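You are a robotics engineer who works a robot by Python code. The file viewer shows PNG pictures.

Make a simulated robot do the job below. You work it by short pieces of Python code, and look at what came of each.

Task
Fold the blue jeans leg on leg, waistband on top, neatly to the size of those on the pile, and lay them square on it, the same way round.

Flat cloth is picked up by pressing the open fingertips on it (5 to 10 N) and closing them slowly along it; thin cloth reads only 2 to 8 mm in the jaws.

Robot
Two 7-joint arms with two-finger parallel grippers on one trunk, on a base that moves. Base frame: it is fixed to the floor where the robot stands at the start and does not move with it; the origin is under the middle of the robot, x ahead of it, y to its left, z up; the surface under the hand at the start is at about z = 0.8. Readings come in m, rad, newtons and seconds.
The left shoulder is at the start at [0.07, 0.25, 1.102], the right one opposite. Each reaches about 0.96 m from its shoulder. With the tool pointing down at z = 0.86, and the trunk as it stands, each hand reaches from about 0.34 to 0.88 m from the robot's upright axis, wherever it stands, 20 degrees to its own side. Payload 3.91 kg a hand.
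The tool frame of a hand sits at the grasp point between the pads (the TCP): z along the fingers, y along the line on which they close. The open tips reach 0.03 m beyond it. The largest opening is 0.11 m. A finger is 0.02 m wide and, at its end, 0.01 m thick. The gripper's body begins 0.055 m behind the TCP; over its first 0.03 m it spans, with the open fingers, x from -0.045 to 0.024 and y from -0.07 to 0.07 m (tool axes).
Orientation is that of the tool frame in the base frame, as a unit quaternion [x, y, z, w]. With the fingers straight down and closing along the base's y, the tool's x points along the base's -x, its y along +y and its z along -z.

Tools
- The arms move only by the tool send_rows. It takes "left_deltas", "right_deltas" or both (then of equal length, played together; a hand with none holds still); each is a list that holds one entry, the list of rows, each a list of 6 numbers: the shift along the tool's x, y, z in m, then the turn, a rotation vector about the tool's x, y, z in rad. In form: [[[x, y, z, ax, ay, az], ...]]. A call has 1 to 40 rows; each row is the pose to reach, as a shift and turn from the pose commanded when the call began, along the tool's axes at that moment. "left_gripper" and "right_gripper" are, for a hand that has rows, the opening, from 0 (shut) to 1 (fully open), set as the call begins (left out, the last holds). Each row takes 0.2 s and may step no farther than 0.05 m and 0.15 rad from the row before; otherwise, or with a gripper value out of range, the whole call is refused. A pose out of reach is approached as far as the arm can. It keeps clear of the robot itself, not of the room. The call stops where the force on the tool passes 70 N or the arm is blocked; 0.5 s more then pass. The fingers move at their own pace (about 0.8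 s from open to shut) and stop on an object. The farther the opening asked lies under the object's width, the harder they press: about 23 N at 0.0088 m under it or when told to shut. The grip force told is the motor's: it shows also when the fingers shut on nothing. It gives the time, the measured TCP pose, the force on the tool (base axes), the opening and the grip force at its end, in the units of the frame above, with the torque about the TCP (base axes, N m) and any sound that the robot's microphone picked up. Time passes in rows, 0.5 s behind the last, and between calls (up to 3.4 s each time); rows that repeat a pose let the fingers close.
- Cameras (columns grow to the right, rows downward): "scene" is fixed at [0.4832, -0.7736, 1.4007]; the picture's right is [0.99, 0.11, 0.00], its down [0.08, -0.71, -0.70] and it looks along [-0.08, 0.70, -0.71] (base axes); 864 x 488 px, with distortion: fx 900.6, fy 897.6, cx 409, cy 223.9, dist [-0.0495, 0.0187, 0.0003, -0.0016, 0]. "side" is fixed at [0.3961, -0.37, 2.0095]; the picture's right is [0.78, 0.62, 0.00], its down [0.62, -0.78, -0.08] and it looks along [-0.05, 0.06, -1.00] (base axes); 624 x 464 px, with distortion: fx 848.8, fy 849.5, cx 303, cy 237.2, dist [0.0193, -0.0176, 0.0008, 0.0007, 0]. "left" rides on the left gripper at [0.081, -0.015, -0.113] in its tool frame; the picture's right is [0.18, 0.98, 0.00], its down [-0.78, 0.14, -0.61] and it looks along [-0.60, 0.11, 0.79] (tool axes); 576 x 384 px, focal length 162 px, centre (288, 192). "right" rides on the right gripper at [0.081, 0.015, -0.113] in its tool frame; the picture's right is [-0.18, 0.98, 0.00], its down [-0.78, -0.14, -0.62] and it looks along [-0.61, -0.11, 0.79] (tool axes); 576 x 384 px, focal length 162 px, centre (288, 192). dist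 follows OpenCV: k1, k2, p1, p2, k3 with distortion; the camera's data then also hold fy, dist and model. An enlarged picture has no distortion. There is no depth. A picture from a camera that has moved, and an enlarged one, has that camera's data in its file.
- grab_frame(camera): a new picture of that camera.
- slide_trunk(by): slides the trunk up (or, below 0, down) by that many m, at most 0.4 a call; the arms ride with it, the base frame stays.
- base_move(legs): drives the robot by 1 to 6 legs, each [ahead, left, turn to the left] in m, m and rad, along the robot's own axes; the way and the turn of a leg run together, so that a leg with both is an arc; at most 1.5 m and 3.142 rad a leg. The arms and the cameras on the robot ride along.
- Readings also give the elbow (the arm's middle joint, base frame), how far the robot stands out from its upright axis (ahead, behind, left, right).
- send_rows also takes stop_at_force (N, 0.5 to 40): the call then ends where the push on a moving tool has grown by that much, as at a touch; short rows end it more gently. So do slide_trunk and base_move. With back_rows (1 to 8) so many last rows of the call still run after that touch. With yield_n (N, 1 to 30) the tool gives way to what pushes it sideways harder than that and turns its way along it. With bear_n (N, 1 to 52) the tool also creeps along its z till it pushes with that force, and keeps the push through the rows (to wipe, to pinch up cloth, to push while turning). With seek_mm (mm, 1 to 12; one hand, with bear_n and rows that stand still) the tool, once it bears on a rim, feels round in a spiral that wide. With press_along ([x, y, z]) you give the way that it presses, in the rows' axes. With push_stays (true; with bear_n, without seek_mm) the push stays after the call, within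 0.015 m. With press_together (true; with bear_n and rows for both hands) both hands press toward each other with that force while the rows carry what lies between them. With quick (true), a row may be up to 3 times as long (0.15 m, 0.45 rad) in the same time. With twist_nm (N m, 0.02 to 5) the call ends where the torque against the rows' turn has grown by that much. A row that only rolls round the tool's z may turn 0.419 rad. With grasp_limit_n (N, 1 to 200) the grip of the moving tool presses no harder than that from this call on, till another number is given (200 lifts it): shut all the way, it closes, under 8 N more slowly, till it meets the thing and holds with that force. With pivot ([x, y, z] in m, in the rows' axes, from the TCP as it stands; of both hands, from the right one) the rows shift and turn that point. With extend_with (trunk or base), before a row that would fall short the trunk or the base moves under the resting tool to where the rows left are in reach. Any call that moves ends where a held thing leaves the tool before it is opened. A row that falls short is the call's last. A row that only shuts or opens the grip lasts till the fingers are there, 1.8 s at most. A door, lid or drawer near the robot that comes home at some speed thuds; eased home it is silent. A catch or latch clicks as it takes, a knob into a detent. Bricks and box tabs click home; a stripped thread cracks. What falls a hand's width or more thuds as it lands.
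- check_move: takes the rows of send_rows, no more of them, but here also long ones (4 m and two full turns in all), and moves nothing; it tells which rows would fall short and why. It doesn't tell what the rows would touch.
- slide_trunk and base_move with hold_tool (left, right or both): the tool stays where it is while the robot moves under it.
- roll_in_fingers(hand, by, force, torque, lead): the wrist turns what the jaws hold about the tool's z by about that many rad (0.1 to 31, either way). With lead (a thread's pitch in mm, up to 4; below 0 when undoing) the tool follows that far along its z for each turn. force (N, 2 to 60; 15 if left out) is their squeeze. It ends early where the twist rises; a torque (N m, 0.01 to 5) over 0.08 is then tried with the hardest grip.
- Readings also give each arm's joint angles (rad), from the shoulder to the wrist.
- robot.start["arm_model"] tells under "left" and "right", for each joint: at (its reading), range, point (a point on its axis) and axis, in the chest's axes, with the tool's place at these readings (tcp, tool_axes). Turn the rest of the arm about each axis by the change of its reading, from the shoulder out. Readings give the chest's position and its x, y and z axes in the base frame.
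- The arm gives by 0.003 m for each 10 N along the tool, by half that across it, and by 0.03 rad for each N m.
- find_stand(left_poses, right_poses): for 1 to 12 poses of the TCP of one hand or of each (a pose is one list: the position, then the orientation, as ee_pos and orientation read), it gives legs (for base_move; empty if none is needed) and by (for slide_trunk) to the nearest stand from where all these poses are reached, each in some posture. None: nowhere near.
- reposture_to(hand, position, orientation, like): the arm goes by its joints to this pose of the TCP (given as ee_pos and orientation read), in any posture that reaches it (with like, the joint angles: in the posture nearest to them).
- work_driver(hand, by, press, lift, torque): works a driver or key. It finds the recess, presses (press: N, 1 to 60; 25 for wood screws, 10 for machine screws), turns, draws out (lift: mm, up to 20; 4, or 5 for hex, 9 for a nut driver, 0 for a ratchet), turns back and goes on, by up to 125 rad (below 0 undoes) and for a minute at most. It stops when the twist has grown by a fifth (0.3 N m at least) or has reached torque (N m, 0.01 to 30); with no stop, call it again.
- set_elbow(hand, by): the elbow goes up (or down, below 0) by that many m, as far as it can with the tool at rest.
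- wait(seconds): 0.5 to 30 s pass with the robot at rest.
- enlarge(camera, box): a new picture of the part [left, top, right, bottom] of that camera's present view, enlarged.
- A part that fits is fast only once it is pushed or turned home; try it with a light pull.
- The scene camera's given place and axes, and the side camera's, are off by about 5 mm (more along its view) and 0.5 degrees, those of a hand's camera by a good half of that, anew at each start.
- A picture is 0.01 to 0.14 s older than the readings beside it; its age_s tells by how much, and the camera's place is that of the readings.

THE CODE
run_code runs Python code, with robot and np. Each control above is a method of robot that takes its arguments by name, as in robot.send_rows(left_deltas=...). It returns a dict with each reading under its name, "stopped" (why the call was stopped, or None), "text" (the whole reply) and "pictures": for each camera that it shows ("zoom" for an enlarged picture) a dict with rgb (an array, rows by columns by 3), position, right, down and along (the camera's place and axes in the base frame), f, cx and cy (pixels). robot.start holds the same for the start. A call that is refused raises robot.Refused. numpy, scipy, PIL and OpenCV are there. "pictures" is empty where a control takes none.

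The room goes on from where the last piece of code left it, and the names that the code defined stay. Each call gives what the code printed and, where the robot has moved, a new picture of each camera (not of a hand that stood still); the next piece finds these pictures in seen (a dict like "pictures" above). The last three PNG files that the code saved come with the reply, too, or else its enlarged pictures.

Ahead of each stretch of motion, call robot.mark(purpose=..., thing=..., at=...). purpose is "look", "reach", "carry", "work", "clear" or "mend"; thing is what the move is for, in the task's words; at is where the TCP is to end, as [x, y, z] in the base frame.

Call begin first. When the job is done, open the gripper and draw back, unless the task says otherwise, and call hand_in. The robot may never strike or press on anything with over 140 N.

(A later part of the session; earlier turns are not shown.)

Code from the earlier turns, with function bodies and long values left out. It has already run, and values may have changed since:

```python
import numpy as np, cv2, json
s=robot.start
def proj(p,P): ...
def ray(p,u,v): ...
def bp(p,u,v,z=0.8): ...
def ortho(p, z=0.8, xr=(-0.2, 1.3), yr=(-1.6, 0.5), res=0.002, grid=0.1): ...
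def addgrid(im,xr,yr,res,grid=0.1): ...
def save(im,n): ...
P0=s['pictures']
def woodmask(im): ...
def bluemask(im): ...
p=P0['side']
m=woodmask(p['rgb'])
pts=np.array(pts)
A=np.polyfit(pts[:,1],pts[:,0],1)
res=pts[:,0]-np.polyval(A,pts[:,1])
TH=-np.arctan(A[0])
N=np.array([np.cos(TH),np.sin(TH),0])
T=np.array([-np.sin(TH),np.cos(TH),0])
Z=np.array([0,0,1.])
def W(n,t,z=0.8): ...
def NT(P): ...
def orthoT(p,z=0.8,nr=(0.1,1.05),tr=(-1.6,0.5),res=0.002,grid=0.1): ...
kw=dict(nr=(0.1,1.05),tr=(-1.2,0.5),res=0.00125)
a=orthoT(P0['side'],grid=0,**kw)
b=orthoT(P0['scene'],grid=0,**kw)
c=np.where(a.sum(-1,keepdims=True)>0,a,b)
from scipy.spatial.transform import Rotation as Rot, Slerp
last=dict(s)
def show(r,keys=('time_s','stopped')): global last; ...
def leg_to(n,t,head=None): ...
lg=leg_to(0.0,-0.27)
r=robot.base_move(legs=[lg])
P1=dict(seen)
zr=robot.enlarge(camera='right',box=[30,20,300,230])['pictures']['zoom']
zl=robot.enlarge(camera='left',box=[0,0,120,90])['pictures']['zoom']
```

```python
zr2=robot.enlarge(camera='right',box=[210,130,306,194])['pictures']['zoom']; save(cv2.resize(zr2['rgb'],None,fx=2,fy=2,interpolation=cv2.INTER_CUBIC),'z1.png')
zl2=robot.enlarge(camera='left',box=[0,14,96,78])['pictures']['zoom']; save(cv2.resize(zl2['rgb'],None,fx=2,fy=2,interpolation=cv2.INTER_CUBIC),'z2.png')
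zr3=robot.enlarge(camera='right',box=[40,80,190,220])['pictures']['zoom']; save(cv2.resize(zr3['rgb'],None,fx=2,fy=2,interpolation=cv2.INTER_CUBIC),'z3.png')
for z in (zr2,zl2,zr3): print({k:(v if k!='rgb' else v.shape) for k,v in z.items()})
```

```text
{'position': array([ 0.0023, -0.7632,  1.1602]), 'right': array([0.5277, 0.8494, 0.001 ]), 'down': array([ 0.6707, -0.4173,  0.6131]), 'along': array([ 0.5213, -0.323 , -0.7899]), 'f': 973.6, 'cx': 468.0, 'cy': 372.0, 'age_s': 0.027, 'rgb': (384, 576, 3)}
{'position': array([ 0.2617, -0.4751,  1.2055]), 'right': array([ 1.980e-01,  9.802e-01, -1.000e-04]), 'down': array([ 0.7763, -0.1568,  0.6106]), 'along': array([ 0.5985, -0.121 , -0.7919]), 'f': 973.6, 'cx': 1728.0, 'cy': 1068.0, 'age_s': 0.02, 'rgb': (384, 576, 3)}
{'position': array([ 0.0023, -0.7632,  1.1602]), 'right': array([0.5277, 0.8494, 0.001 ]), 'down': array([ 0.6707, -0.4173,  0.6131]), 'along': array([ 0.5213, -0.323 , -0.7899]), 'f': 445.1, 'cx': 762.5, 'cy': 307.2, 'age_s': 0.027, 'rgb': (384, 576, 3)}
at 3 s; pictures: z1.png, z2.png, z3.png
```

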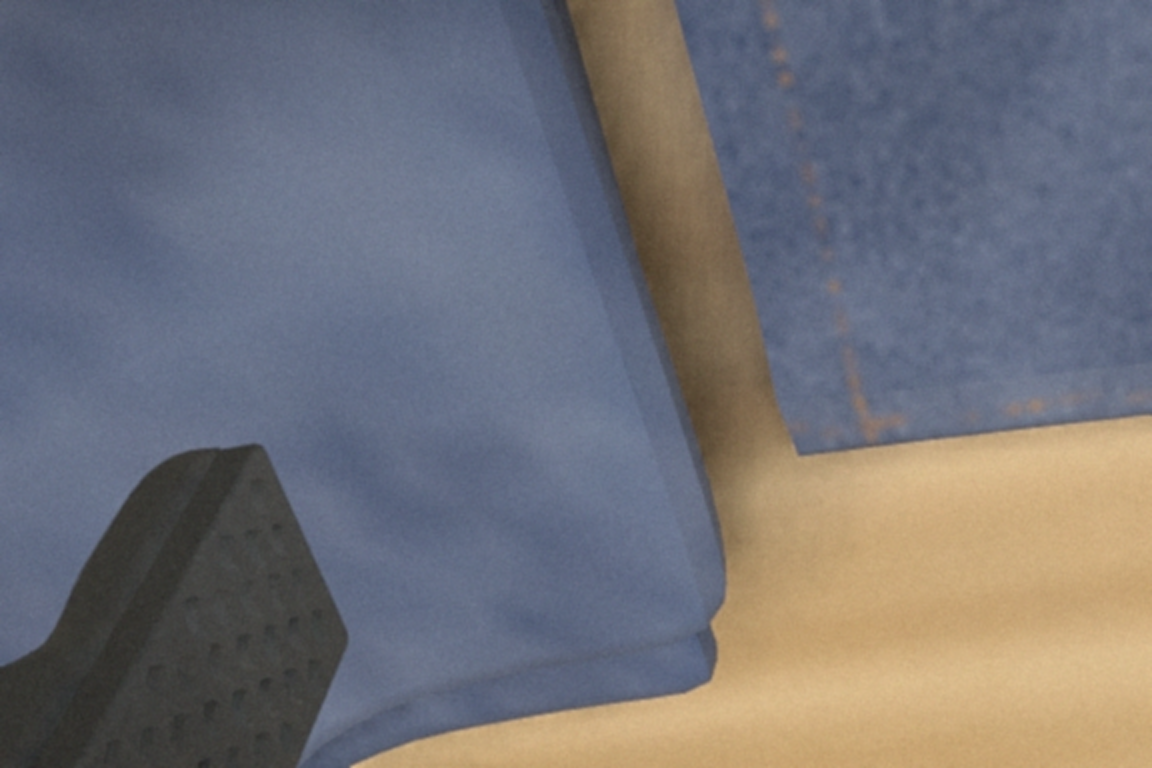

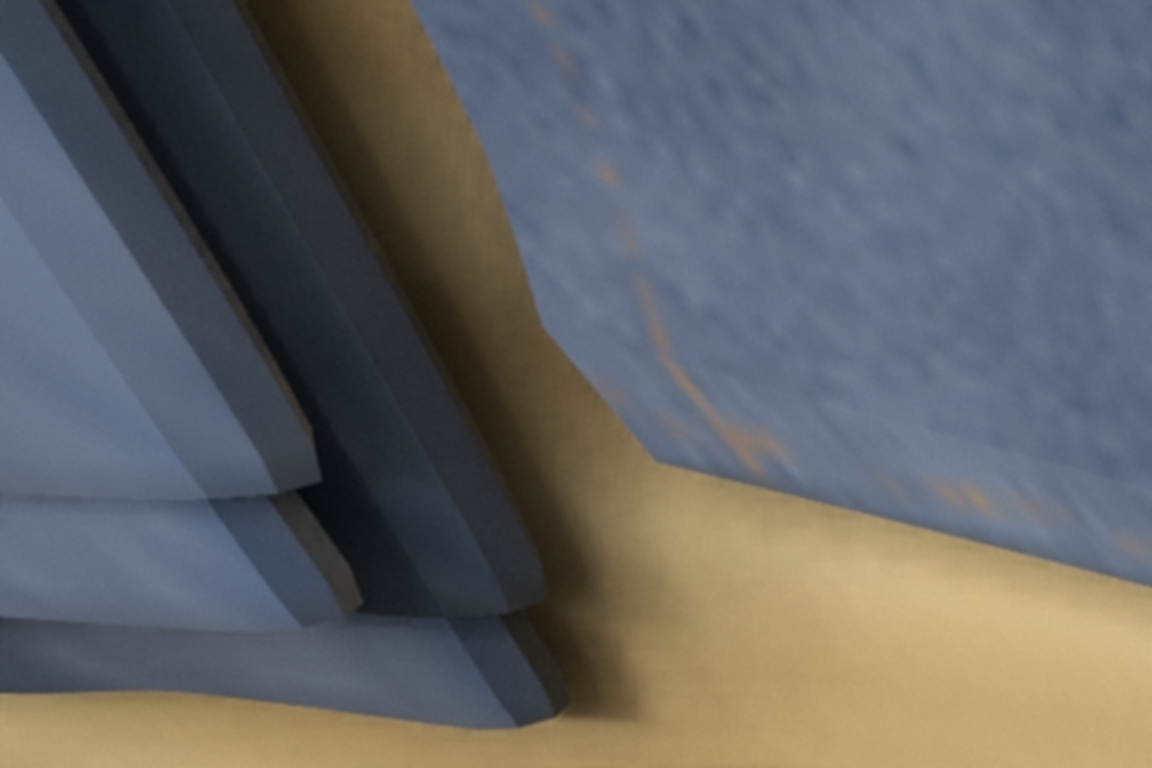

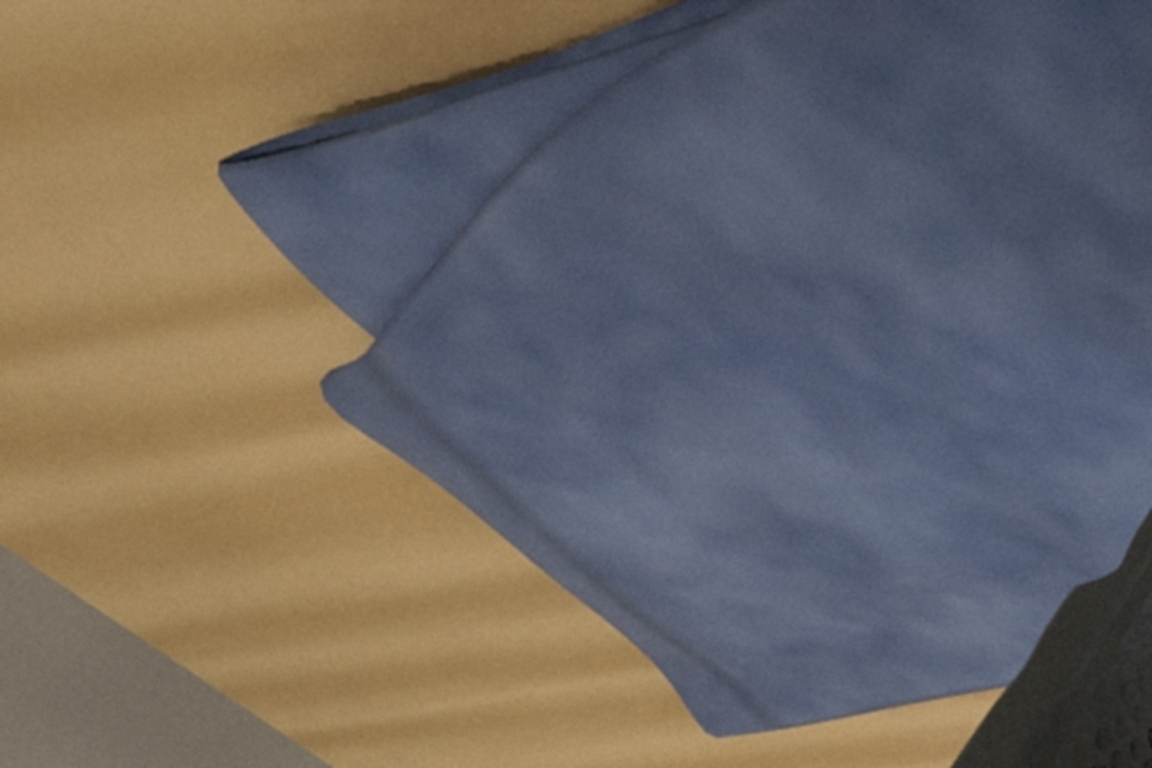

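```python
def tri(obs):
    A=np.zeros((3,3));b=np.zeros(3)
    for p,u,v in obs:
        d=ray(p,u,v);M=np.eye(3)-np.outer(d,d);A+=M;b+=M@np.asarray(p['position'])
    X=np.linalg.solve(A,b)
    e=[np.linalg.norm(np.cross(X-np.asarray(p['position']),ray(p,u,v))) for p,u,v in obs]
    return np.round(NT(X),4),np.round(e,4)
print('top a',tri([(zr2,695/2,630/2),(zl2,207/2,497/2)]))
print('top b',tri([(zr2,712/2,620/2),(zl2,277/2,493/2)]))
print('2nd',tri([(zr2,688/2,692/2),(zl2,300/2,627/2)]))
print('hem corner',tri([(zr2,800/2,455/2),(zl2,657/2,461/2)]))
print('stitch',tri([(zr2,870/2,425/2),(zl2,750/2,445/2)]))
print('bottom',NT(bp(zl2,520/2,727/2,0.805)),NT(bp(zl2,520/2,727/2,0.815)))
kw=dict(nr=(0.15,1.0),tr=(-1.25,0.45),res=0.00125)
save(orthoT(P1['left'],**kw),'o_left.png'); save(orthoT(P1['right'],**kw),'o_right.png')
a=orthoT(P1['side'],grid=0,**kw); b=orthoT(P1['scene'],grid=0,**kw)
c=np.where(b.sum(-1,keepdims=True)>0,b,a)
save(addgrid(c,kw['nr'],kw['tr'],kw['res']),'o_fixed.png')
```

```text
top a (array([ 0.4754, -0.7959,  0.8528]), array([0.0002, 0.0002]))
top b (array([ 0.475 , -0.7926,  0.8486]), array([0.0011, 0.0011]))
2nd (array([ 0.4915, -0.802 ,  0.848 ]), array([0.0008, 0.0008]))
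hem corner (array([ 0.4651, -0.7754,  0.8119]), array([0.0011, 0.0011]))
stitch (array([ 0.4608, -0.7599,  0.8123]), array([0.001, 0.001]))
bottom [ 0.50898045 -0.82991154  0.805     ] [ 0.50663293 -0.81791135  0.815     ]
at 3 s; pictures: o_left.png, o_right.png, o_fixed.png
```

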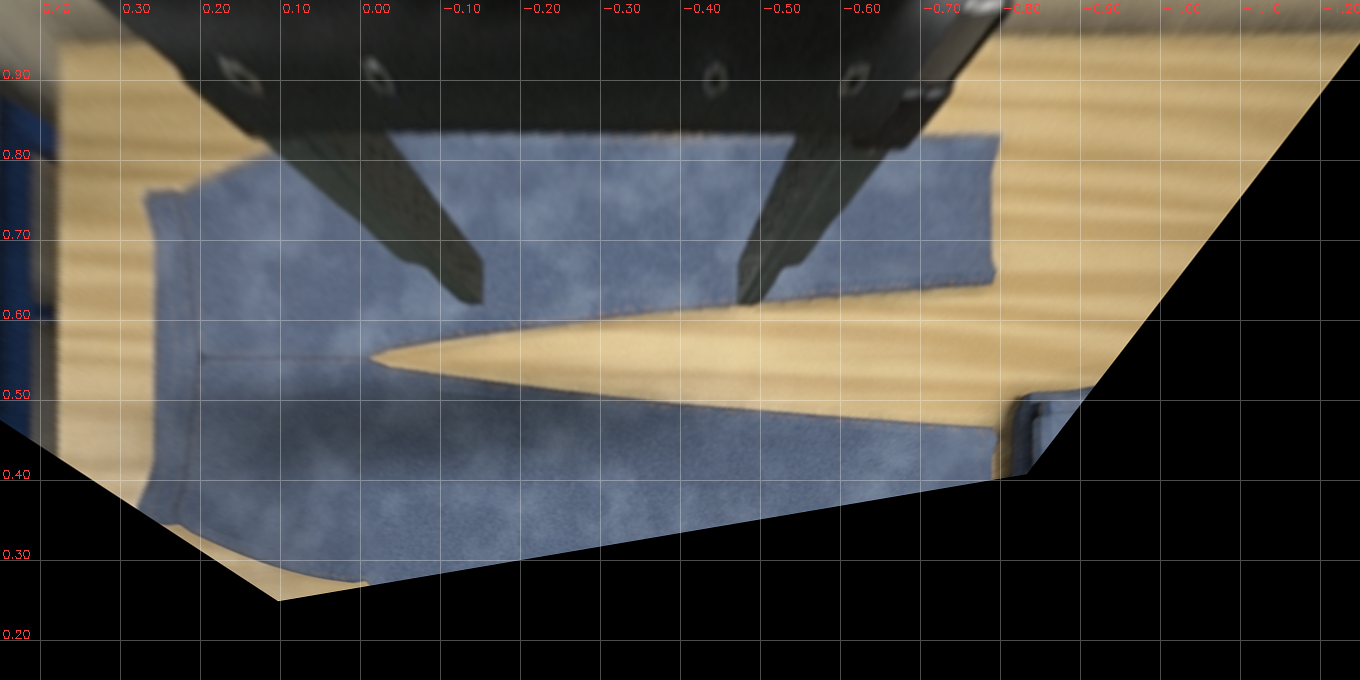

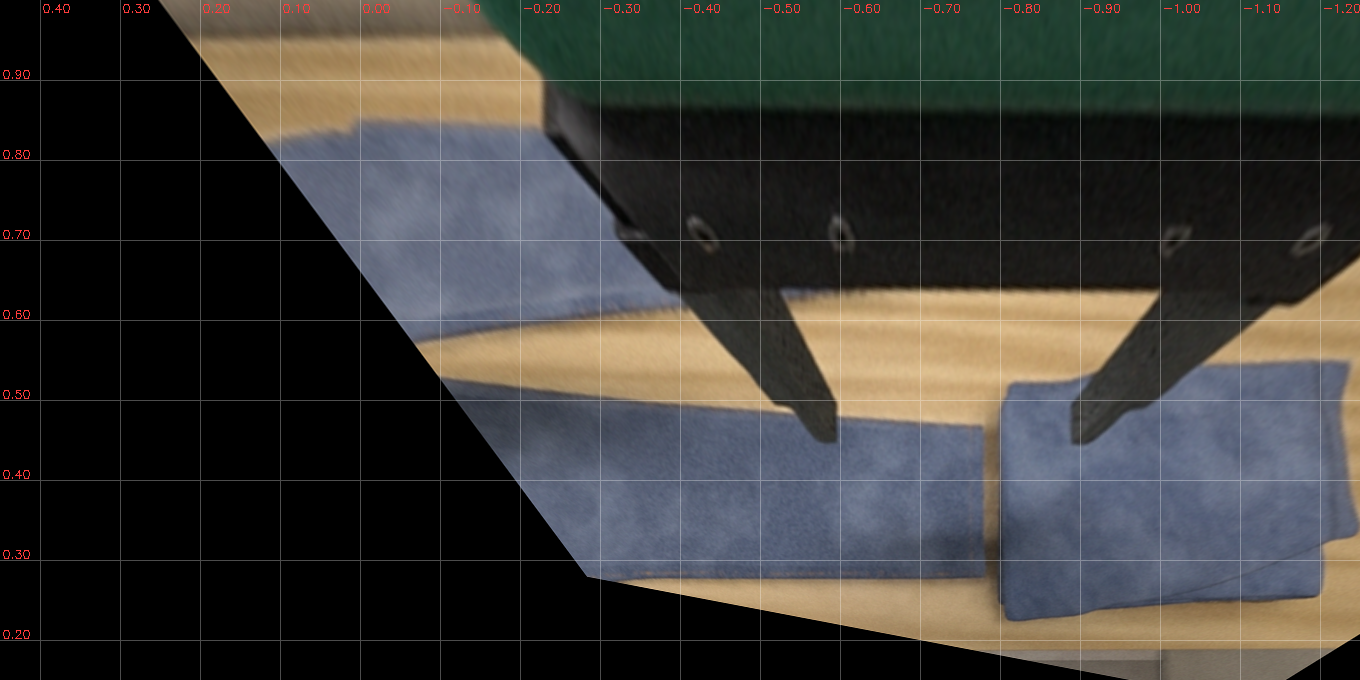

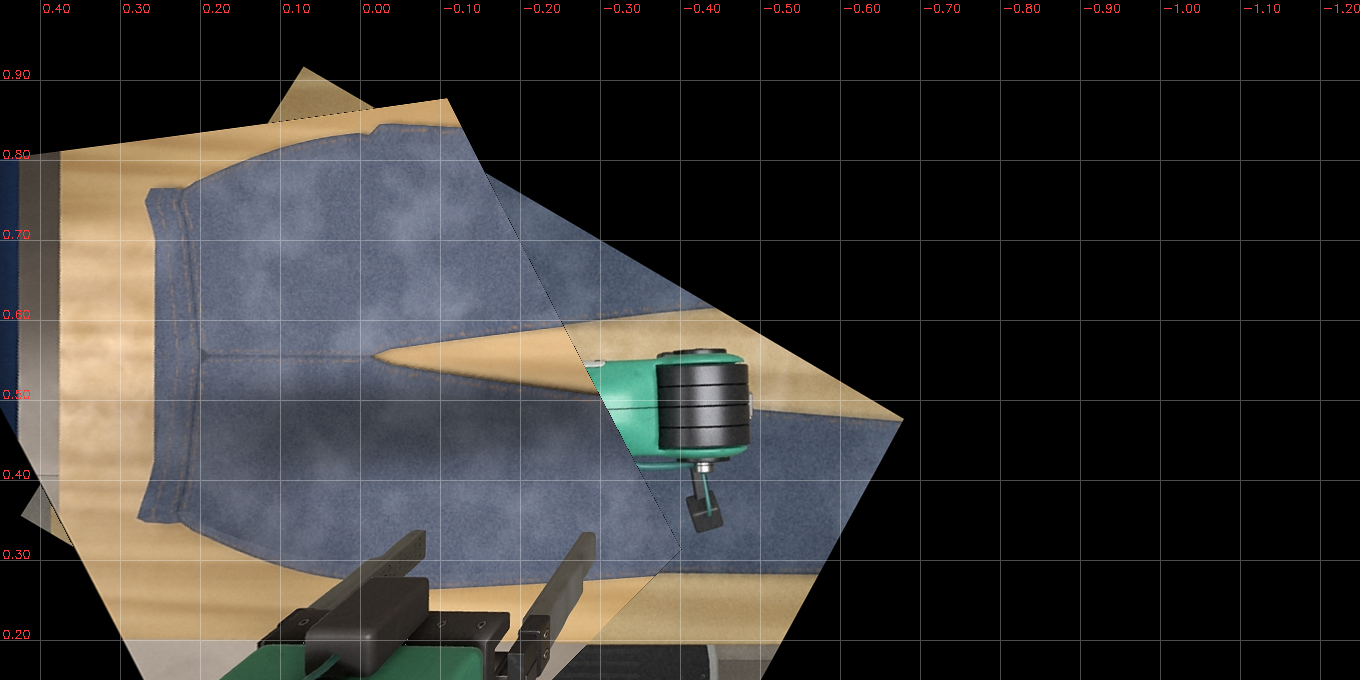

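```python
RT=np.stack([N,T,Z],1)   # table axes -> base
def toolR(xdir_deg,tilt_n=0.0,tilt_t=0.0):
    """tool down, tool x at xdir_deg from +n toward +t; then fingers lean toward +n by tilt_n deg and toward +t by tilt_t deg"""
    a=np.radians(xdir_deg); x=np.array([np.cos(a),np.sin(a),0]); z=np.array([0,0,-1.]); R=np.stack([x,np.cross(z,x),z],1)
    R=Rot.from_rotvec([np.radians(tilt_t),-np.radians(tilt_n),0]).as_matrix()@R
    return Rot.from_matrix(RT@R)
def cur(h): return np.array(last[h+'_ee_pos'],float),Rot.from_quat(last[h+'_orientation'])
def rows_from(h,poses,base=None):
    p0,R0=base if base is not None else cur(h)
    return [[float(v) for v in np.r_[R0.inv().apply(p-p0),(R0.inv()*R).as_rotvec()]] for p,R in poses]
def ease(n):
    u=np.arange(1,n+1)/n; return u-np.sin(2*np.pi*u)/(2*np.pi)*0.75
def path(keys,n,easef=ease):
    """smooth path through key poses (pos,Rot), n rows"""
    from scipy.interpolate import CubicSpline, PchipInterpolator
    Ps=np.array([k[0] for k in keys]); Rs=Rot.concatenate([k[1] for k in keys])
    d=[max(np.linalg.norm(Ps[i+1]-Ps[i]),(Rs[i].inv()*Rs[i+1]).magnitude()/3,1e-4) for i in range(len(keys)-1)]
    sK=np.r_[0,np.cumsum(d)]; sK/=sK[-1]
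    f=PchipInterpolator(sK,Ps) if len(keys)>2 else (lambda u:Ps[0]+np.outer(u,Ps[1]-Ps[0]))
    u=np.clip(easef(n),0,1); sl=Slerp(sK,Rs)(u); Q=f(u)
    return [(Q[i],sl[i]) for i in range(n)]
def maxstep(h,poses):
    p,R=cur(h); a=b=0
    for q,S in poses:
        a=max(a,np.linalg.norm(q-p)); b=max(b,(R.inv()*S).magnitude()); p,R=q,S
    return round(a,4),round(b,3)
def check(L=None,R=None):
    kw={}
    if L: kw['left_deltas']=[rows_from('left',L)]
    if R: kw['right_deltas']=[rows_from('right',R)]
    r=robot.check_move(**kw); print(r['text']); return r
def go(L=None,R=None,gl=None,gr=None,**kw):
    if L: kw['left_deltas']=[rows_from('left',L)]
    if R: kw['right_deltas']=[rows_from('right',R)]
    if gl is not None: kw['left_gripper']=gl
    if gr is not None: kw['right_gripper']=gr
    r=robot.send_rows(**kw); show(r); return r
print(NT(toolR(90,30).apply([0,0,1])),NT(toolR(90,0,30).apply([0,0,1])))
gL=W(0.768,0.17,0.83); gR=W(0.803,-0.73,0.83)
L=path([cur('left'),(gL+0.08*Z,toolR(90)),(gL,toolR(90))],20)
R=path([cur('right'),(gR+0.08*Z,toolR(-90)),(gR,toolR(-90))],20)
print(maxstep('left',L),maxstep('right',R))
check(L,R)
```

```text
[ 5.00000000e-01  5.28254744e-17 -8.66025404e-01] [-4.64393271e-17  5.00000000e-01 -8.66025404e-01]
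(np.float64(0.0676), 0.153) (np.float64(0.0529), 0.158)
left hand would fall short: row 9, 10, 11, 12, 13, 14, 15, 16, 17, 18, 19, 20 (row 9: joint 7 at its end (1 is at the shoulder); short by 0.045 m and 0.105 rad; another posture of the arm reaches the last pose; with extend_with the robot looks for a place from which the rows are in reach)
at 3 s; pictures: scene, side
```

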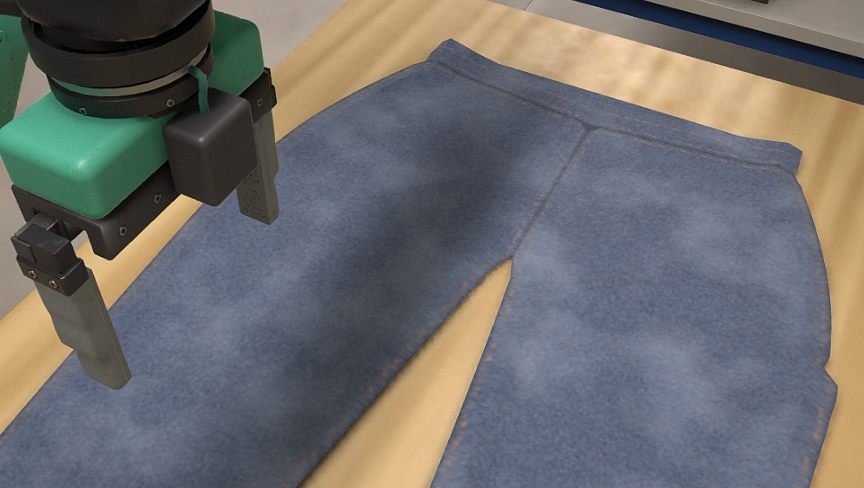

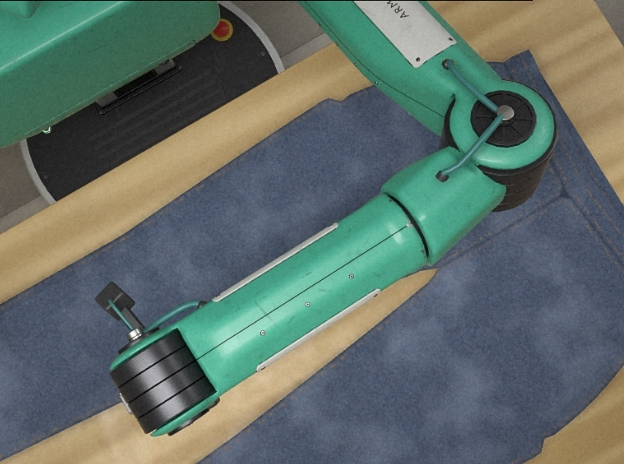

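```python
gL=W(0.768,0.17,0.83); gR=W(0.803,-0.73,0.83)
def arc1(n0,t,tilts=(0,10,20,30,35)):
    r=n0-0.555; out=[]
    for a,ti in zip((45,90,135,160,176),tilts):
        out.append((W(0.555+r*np.cos(np.radians(a)),t,0.83+0.9*r*np.sin(np.radians(a))),toolR(-90,ti)))
    return out
L=[(W(0.768,0.17,0.91),toolR(-90)),(gL,toolR(-90))]+arc1(0.768,0.17)
R=[(W(0.803,-0.73,0.91),toolR(-90)),(gR,toolR(-90))]+arc1(0.803,-0.73)
r=check(L,R)
print({k:v for k,v in r.items() if k not in('text','pictures')})
```

```text
left hand would fall short: row 6, 7 (row 6: joint 4 at its end (1 is at the shoulder); short by 0.017 m and 0.035 rad; the last pose is in reach with the trunk moved by 0.05 m; with extend_with the robot looks for a place from which the rows are in reach)
right hand would fall short: row 6, 7 (row 6: joint 4 at its end (1 is at the shoulder); short by 0.026 m and 0.052 rad; the last pose is in reach with the trunk moved by 0.05 m; with extend_with the robot looks for a place from which the rows are in reach)
{'stopped': None, 'left hand would fall short': 'row 6, 7 (row 6: joint 4 at its end (1 is at the shoulder); short by 0.017 m and 0.035 rad; the last pose is in reach with the trunk moved by 0.05 m; with extend_with the robot looks for a place from which the rows are in reach)', 'right hand would fall short': 'row 6, 7 (row 6: joint 4 at its end (1 is at the shoulder); short by 0.026 m and 0.052 rad; the last pose is in reach with the trunk moved by 0.05 m; with extend_with the robot looks for a place from which the rows are in reach)'}
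at 3 s; pictures: scene, side
```

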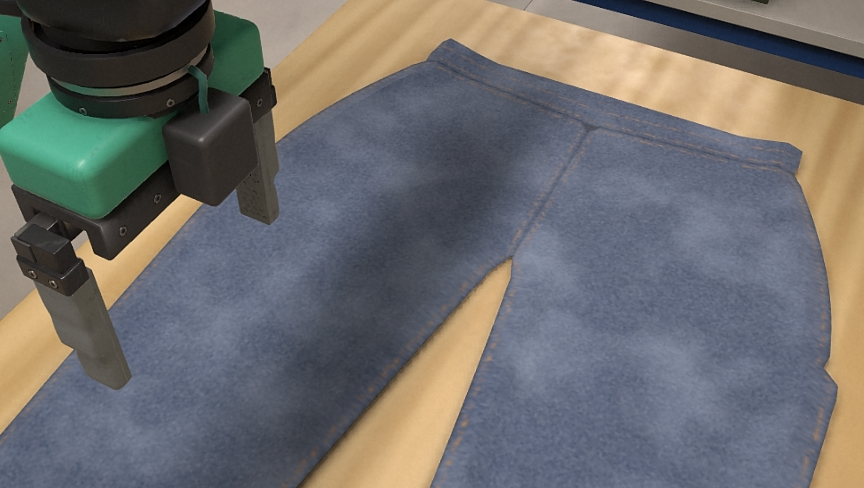

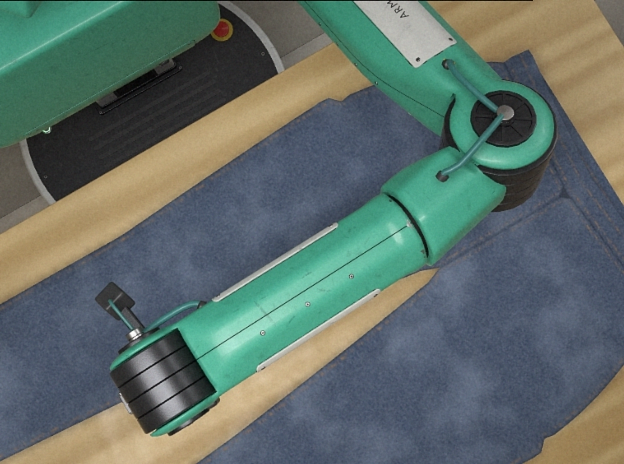

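```python
hL=W(0.768,0.155,0.875); hR=W(0.80,-0.72,0.875)
L=path([cur('left'),(W(0.72,0.07,0.96),toolR(-105)),(hL,toolR(-90))],24)
R=path([cur('right'),(W(0.72,-0.72,0.95),toolR(-105)),(hR,toolR(-90))],24)
print(maxstep('left',L),maxstep('right',R))
robot.mark(purpose='reach',thing='blue jeans, far leg at hip and hem',at=[float(v) for v in hR])
r=go(L,R,gl=0.5,gr=0.5)
print(np.degrees((cur('left')[1].inv()*toolR(-90)).as_rotvec()),np.degrees((cur('right')[1].inv()*toolR(-90)).as_rotvec()))
```

```text
(np.float64(0.0439), 0.122) (np.float64(0.034), 0.12)
t 10.8 stopped: None
  left NTZ [0.7687 0.1571 0.8749] F [0.4 0.1 0.4] w 0.0548 g 0.1 q [1.574, 0.717, -1.665, 0.953, -1.513, 1.482, -1.332] elb [0.39 0.23 1.1 ]
  right NTZ [ 0.7995 -0.72    0.8754] F [-0.   0.3 -0.2] w 0.0551 g 0.0 q [1.501, 0.572, -1.464, 0.641, 1.48, -1.555, -1.511] elb [ 0.41 -0.72  1.08]
  base NT [-0.0017 -0.2686] rel heading -0.0034 chest z 1.1032
[-0.05921076 -0.31849706 -0.03214384] [ 0.15924885 -0.02960544 -0.0321439 ]
at 11 s; pictures: scene, right, left, side
```

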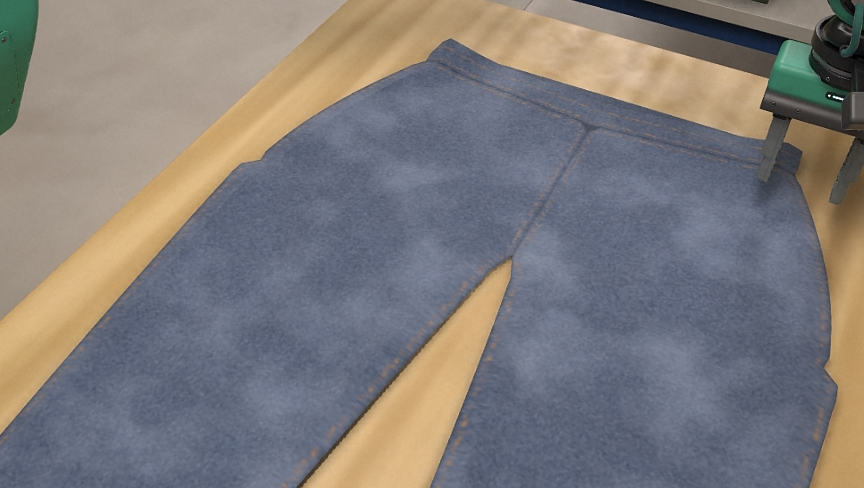

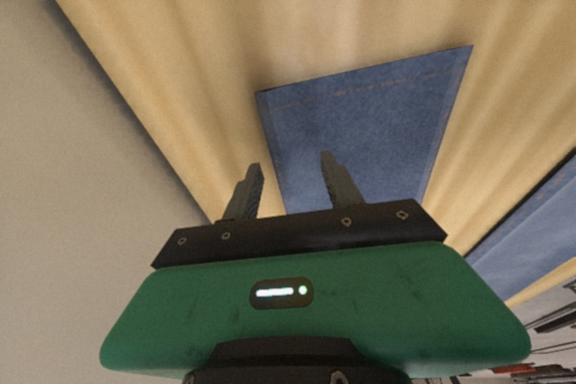

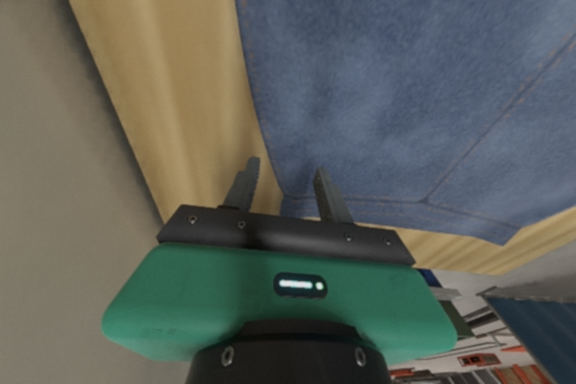

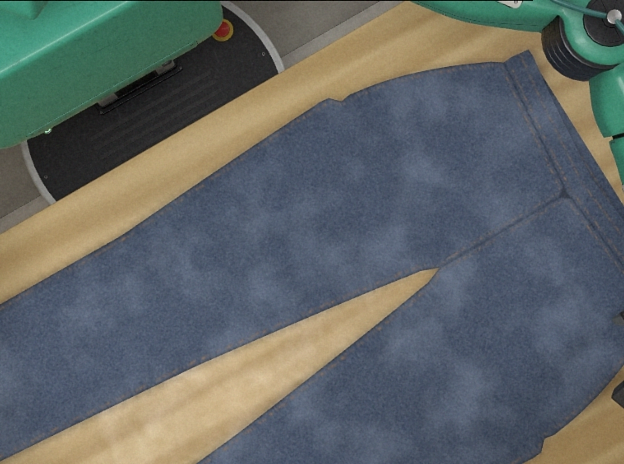

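```python
P2=dict(seen)
zr=robot.enlarge(camera='right',box=[230,60,374,156])['pictures']['zoom']; save(cv2.resize(zr['rgb'],None,fx=2,fy=2,interpolation=cv2.INTER_CUBIC),'z1.png')
a=orthoT(P2['right'],z=0.805,nr=(0.6,0.9),tr=(-0.85,-0.6),res=0.0005,grid=0.05)
b=orthoT(P2['left'],z=0.805,nr=(0.6,0.9),tr=(0.03,0.28),res=0.0005,grid=0.05)
save(np.hstack([b,a]),'o.png')
zs=robot.enlarge(camera='scene',box=[720,100,864,240])['pictures']['zoom']; save(zs['rgb'],'z2.png')
```

```text
at 11 s; pictures: z1.png, o.png, z2.png
```

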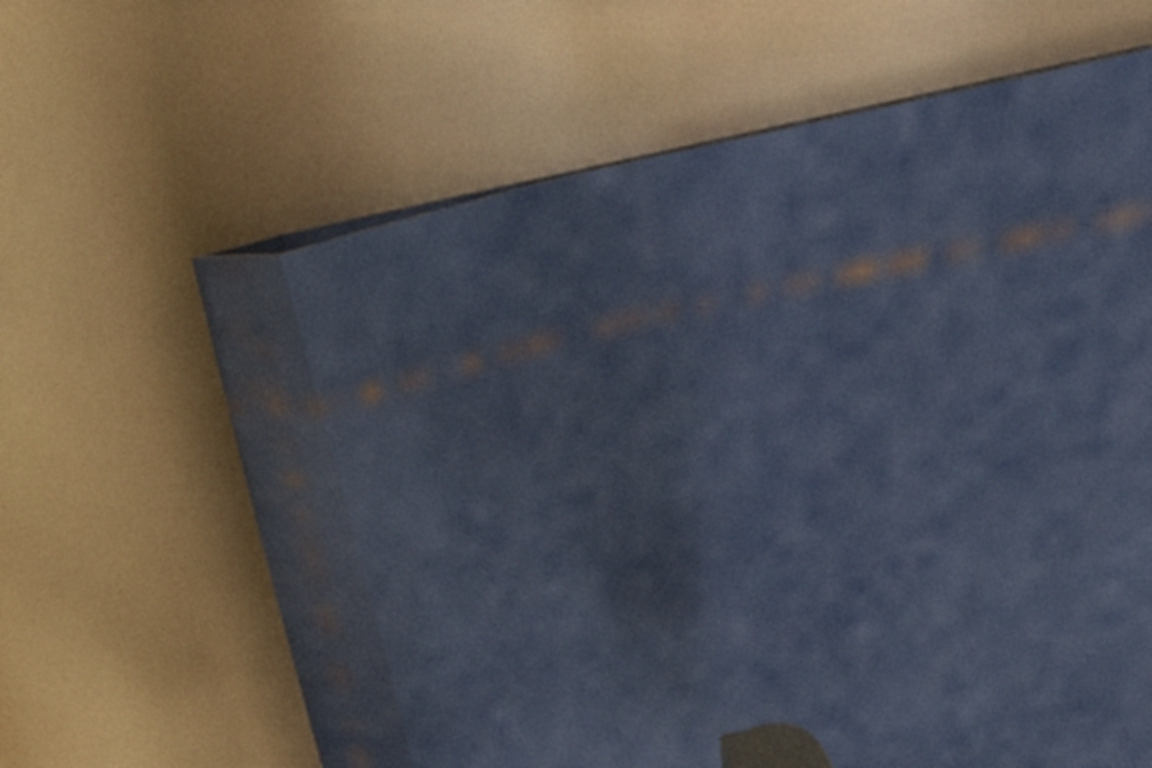

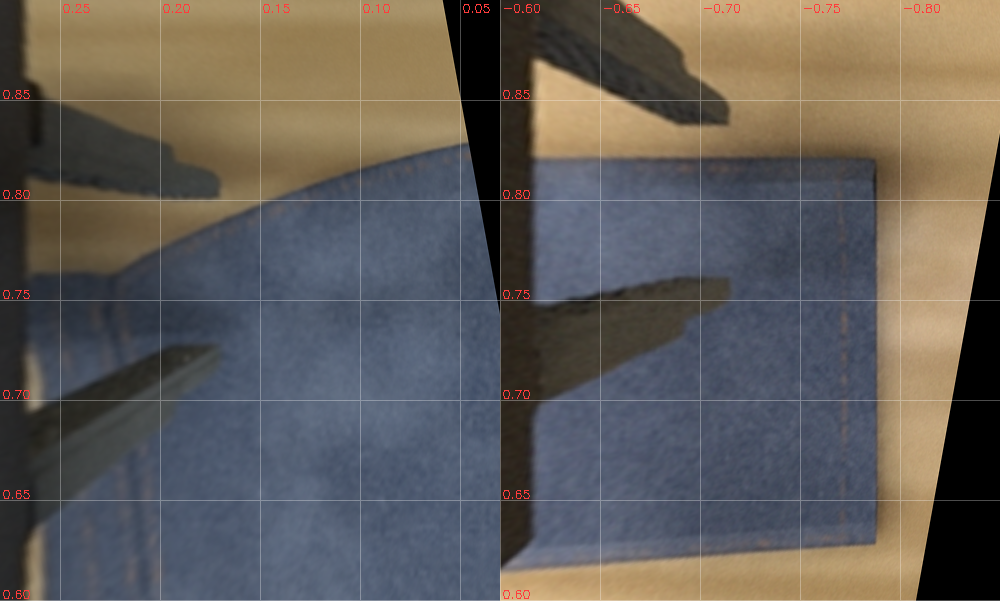

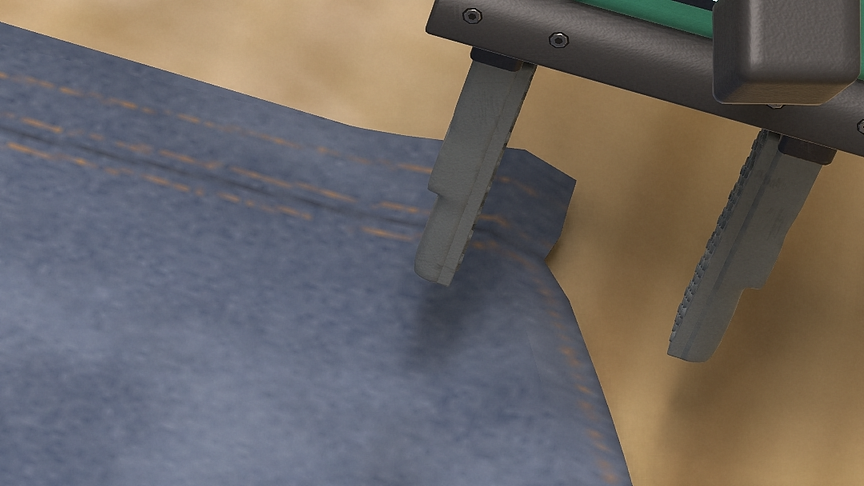

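```python
gL=W(0.762,0.17,0.843); gR=W(0.792,-0.735,0.843)
robot.mark(purpose='reach',thing='blue jeans, far leg at hip and hem',at=[float(v) for v in gR-0.01*Z])
L=path([cur('left'),(gL,toolR(-90))],4); R=path([cur('right'),(gR,toolR(-90))],4)
r=go(L,R,gl=0.41,gr=0.41)
z6=[[0.]*6]
r=robot.send_rows(left_deltas=[z6*7],right_deltas=[z6*7],bear_n=7); show(r); print(r['text'])
```

```text
t 12.6 stopped: None
  left NTZ [0.76   0.1689 0.843 ] F [ 0.4 -0.   0.3] w 0.0448 g 0.1 q [1.531, 0.742, -1.672, 0.97, -1.531, 1.435, -1.337] elb [0.38 0.23 1.09]
  right NTZ [ 0.7907 -0.7347  0.8436] F [-0.   0.1  0.3] w 0.0451 g 0.1 q [1.449, 0.606, -1.449, 0.665, 1.47, -1.51, -1.524] elb [ 0.41 -0.73  1.06]
  base NT [-0.0017 -0.2686] rel heading -0.0034 chest z 1.1032
t 14.2 stopped: None
  left NTZ [0.7601 0.1688 0.8331] F [-0.1 -1.1  6.9] w 0.0448 g 0.1 q [1.513, 0.731, -1.672, 0.951, -1.529, 1.421, -1.344] elb [0.39 0.23 1.08]
  right NTZ [ 0.7906 -0.7349  0.8337] F [ 0.8 -0.   7.4] w 0.045 g 0.0 q [1.435, 0.593, -1.443, 0.639, 1.466, -1.497, -1.536] elb [ 0.41 -0.73  1.06]
  base NT [-0.0017 -0.2686] rel heading -0.0034 chest z 1.1032
time_s: 14.2
left_ee_pos: [0.77, -0.1157, 0.8331]
left_orientation: [-0.566, 0.824, 0.001, 0.0]
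left_force: [-0.5, -1.0, 6.9]
left_mean force: [-0.25, -0.43, 2.76]
left_moment: [-0.02, 0.15, 0.03]
left_width: 0.0448
left_finger_force: 0.1
left_joint angles: [1.513, 0.731, -1.672, 0.951, -1.529, 1.421, -1.344]
left_elbow: [0.443, 0.0781, 1.0822]
right_ee_pos: [0.4737, -0.9699, 0.8337]
right_orientation: [-0.566, 0.825, 0.001, 0.001]
right_force: [0.7, -0.3, 7.4]
right_mean force: [0.35, -0.09, 2.96]
right_moment: [0.02, 0.14, 0.0]
right_width: 0.045
right_finger_force: 0.0
right_joint angles: [1.435, 0.593, -1.443, 0.639, 1.466, -1.497, -1.536]
right_elbow: [0.1181, -0.8259, 1.0579]
left joints allow a turn about the tool's z of: [1.571, -4.363]
right joints allow a turn about the tool's z of: [4.538, -1.396]
trunk travel left (down, up): [-0.537, 0.403]
robot x, y, heading: [-0.0981, -0.2501, -0.371]
stands out: [0.85, 0.29, 0.58, 0.56]
chest position: [-0.0816, -0.2558, 1.1032]
chest axes: [[0.9303, -0.3665, -0.0133], [0.3665, 0.9304, 0.0], [0.0123, -0.0049, 0.9999]]
at 14 s; pictures: scene, right, left, side
```

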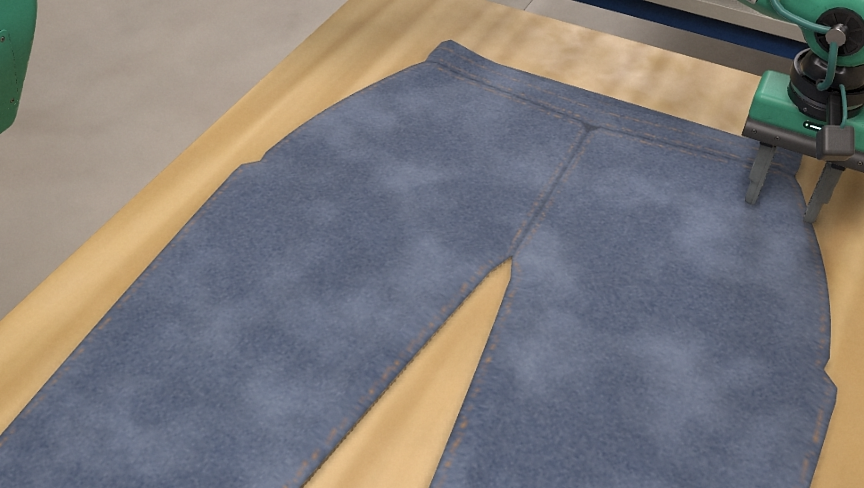

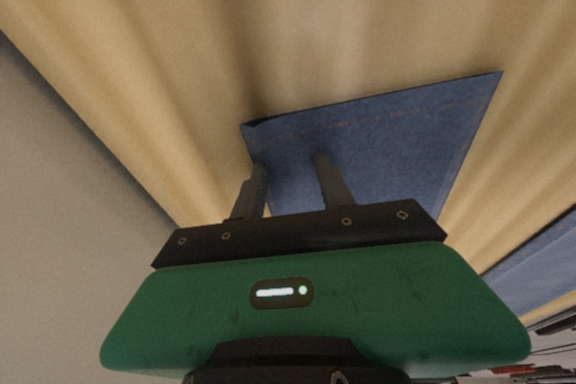

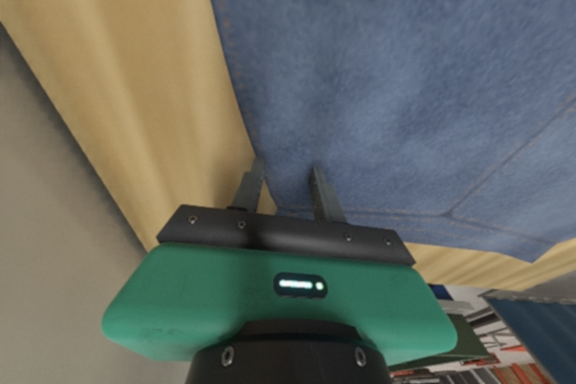

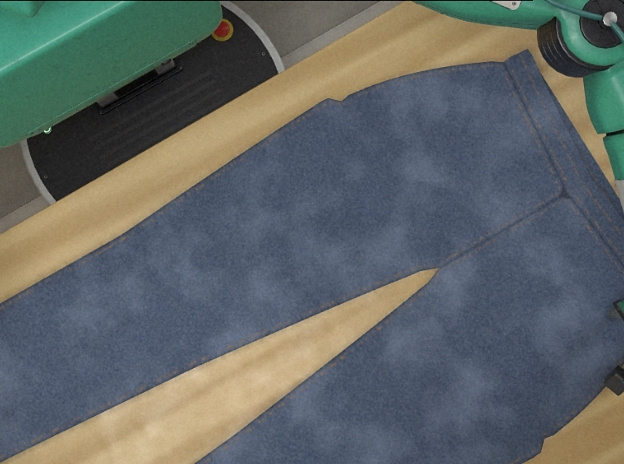

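```python
def zoom(cam,box,name=None,k=1):
    z=robot.enlarge(camera=cam,box=box)['pictures']['zoom']
    im=z['rgb'] if k==1 else cv2.resize(z['rgb'],None,fx=k,fy=k,interpolation=cv2.INTER_CUBIC)
    if name: save(im,name)
    return z
def gam(im,g=0.7): return (255*(im/255.)**g).astype(np.uint8)
def hands(name='hands.png',box=[216,110,360,206]):
    a=zoom('left',box); b=zoom('right',box); save(gam(np.hstack([a['rgb'],b['rgb']])),name); return a,b
hands(); zoom('scene',[720,130,864,250],'z2.png');
```

```text
at 14 s; pictures: hands.png, z2.png
```

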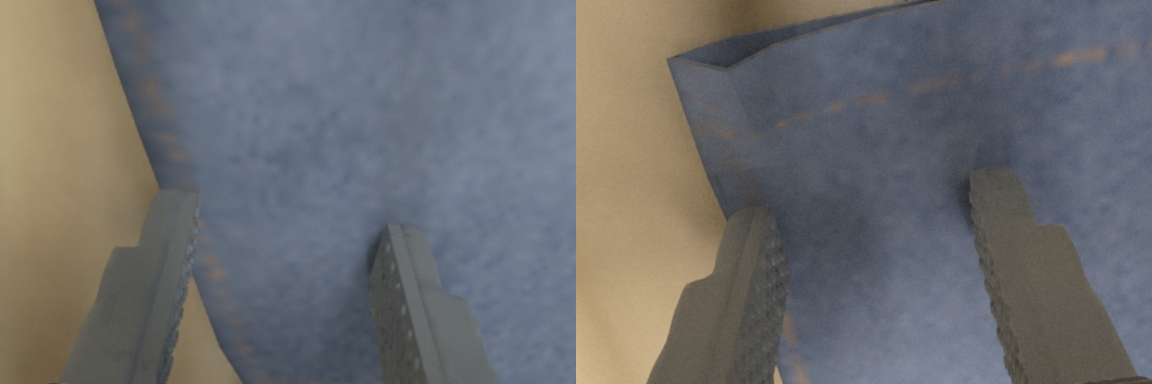

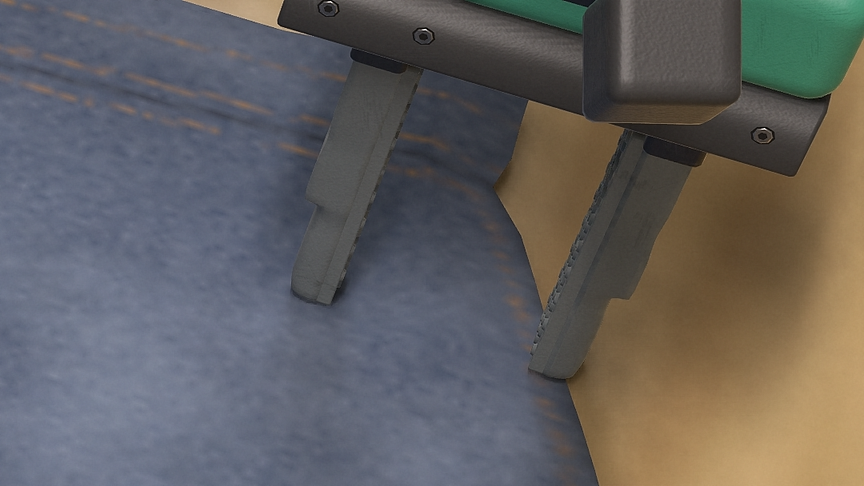

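```python
def shiftrows(h,vecs):
    R0=cur(h)[1]; return [[float(v) for v in np.r_[R0.inv().apply(d),0,0,0]] for d in vecs]
robot.mark(purpose='work',thing='blue jeans: pinch up the far leg',at=[float(v) for v in W(0.772,-0.735,0.833)])
sh=[-N*d for d in (0.006,0.011,0.015,0.018,0.019,0.019,0.019,0.019)]
r=robot.send_rows(left_deltas=[shiftrows('left',sh)],right_deltas=[shiftrows('right',sh)],left_gripper=0,right_gripper=0,bear_n=7,grasp_limit_n=7.5); show(r)
hands(); zoom('scene',[720,130,864,250],'z2.png');
```

```text
t 16.6 stopped: None
  left NTZ [0.7413 0.1686 0.8333] F [-0.9 -1.4  6.9] w 0.0138 g 3.0 q [1.515, 0.789, -1.674, 1.058, -1.539, 1.417, -1.295] elb [0.37 0.25 1.08]
  right NTZ [ 0.772  -0.7339  0.8339] F [-1.   2.2  6.7] w 0.0138 g 1.3 q [1.419, 0.672, -1.436, 0.794, 1.459, -1.501, -1.463] elb [ 0.39 -0.75  1.05]
  base NT [-0.0018 -0.2686] rel heading -0.0034 chest z 1.1032
at 17 s; pictures: scene, right, left, side, hands.png, z2.png
```

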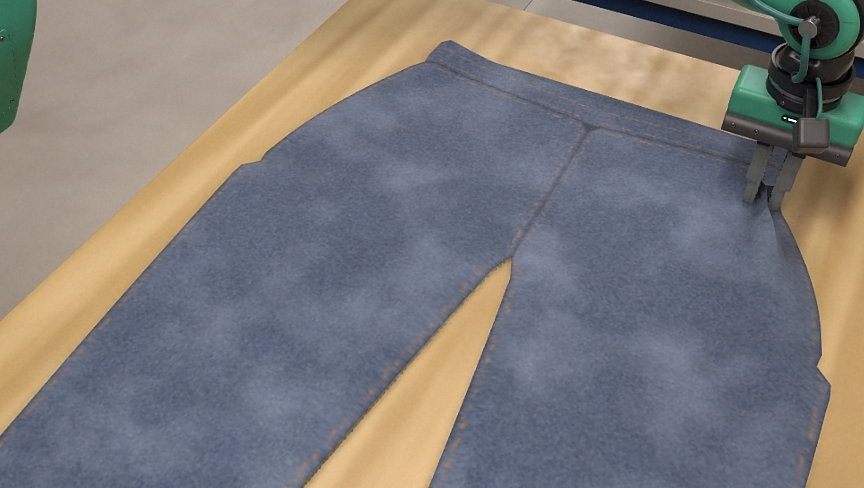

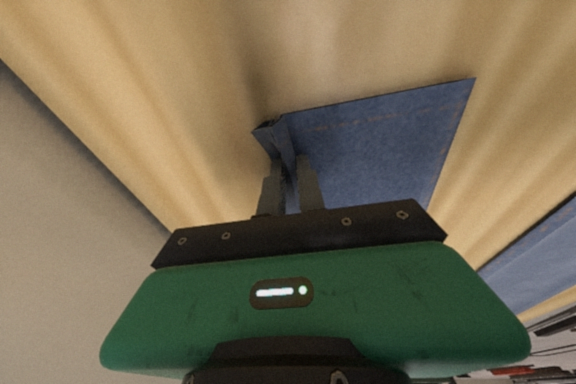

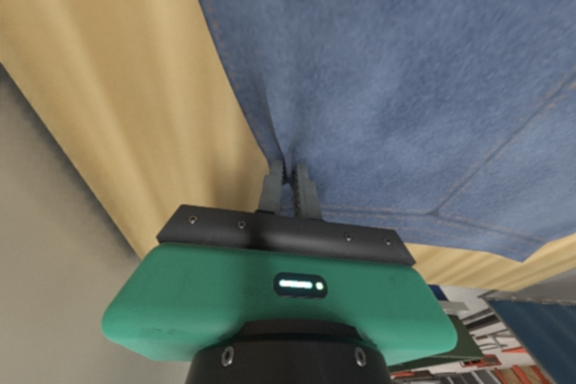

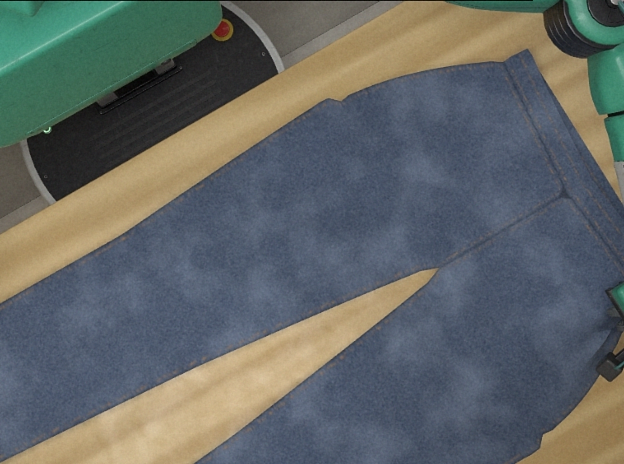

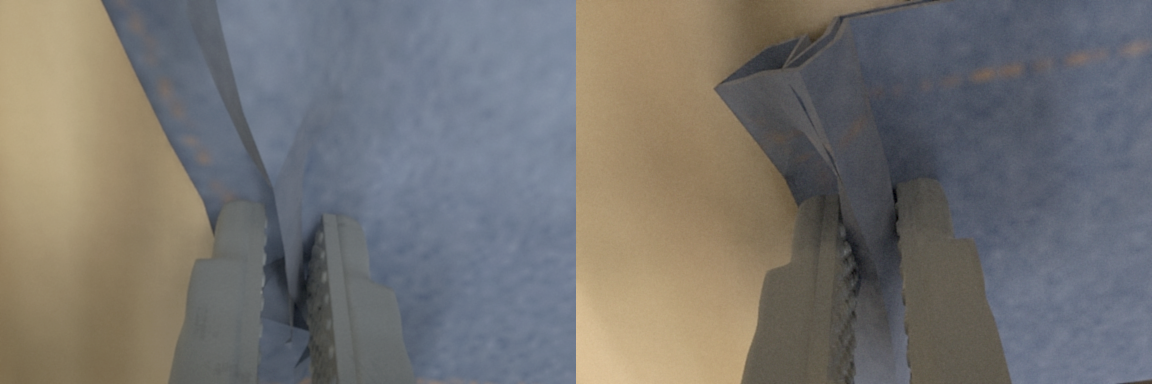

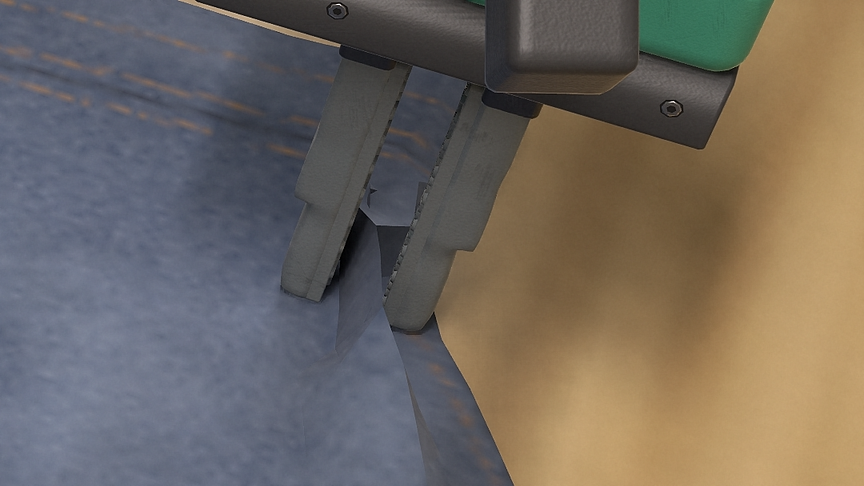

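```python
sh=[-N*d for d in (0.001,0.002,0.002,0.002)]
r=robot.send_rows(left_deltas=[shiftrows('left',sh)],right_deltas=[shiftrows('right',sh)],left_gripper=0,right_gripper=0,bear_n=6,grasp_limit_n=40); show(r)
hands();
```

```text
t 18.0 stopped: None
  left NTZ [0.7407 0.168  0.8336] F [ 2.  -1.5  6.4] w 0.0078 g 14.8 q [1.517, 0.796, -1.672, 1.072, -1.541, 1.412, -1.29] elb [0.37 0.25 1.08]
  right NTZ [ 0.7712 -0.7339  0.8341] F [1.7 1.4 5.3] w 0.0048 g 22.8 q [1.417, 0.681, -1.433, 0.81, 1.457, -1.499, -1.459] elb [ 0.39 -0.76  1.06]
  base NT [-0.0017 -0.2686] rel heading -0.0034 chest z 1.1029
at 18 s; pictures: scene, right, left, side, hands.png
```

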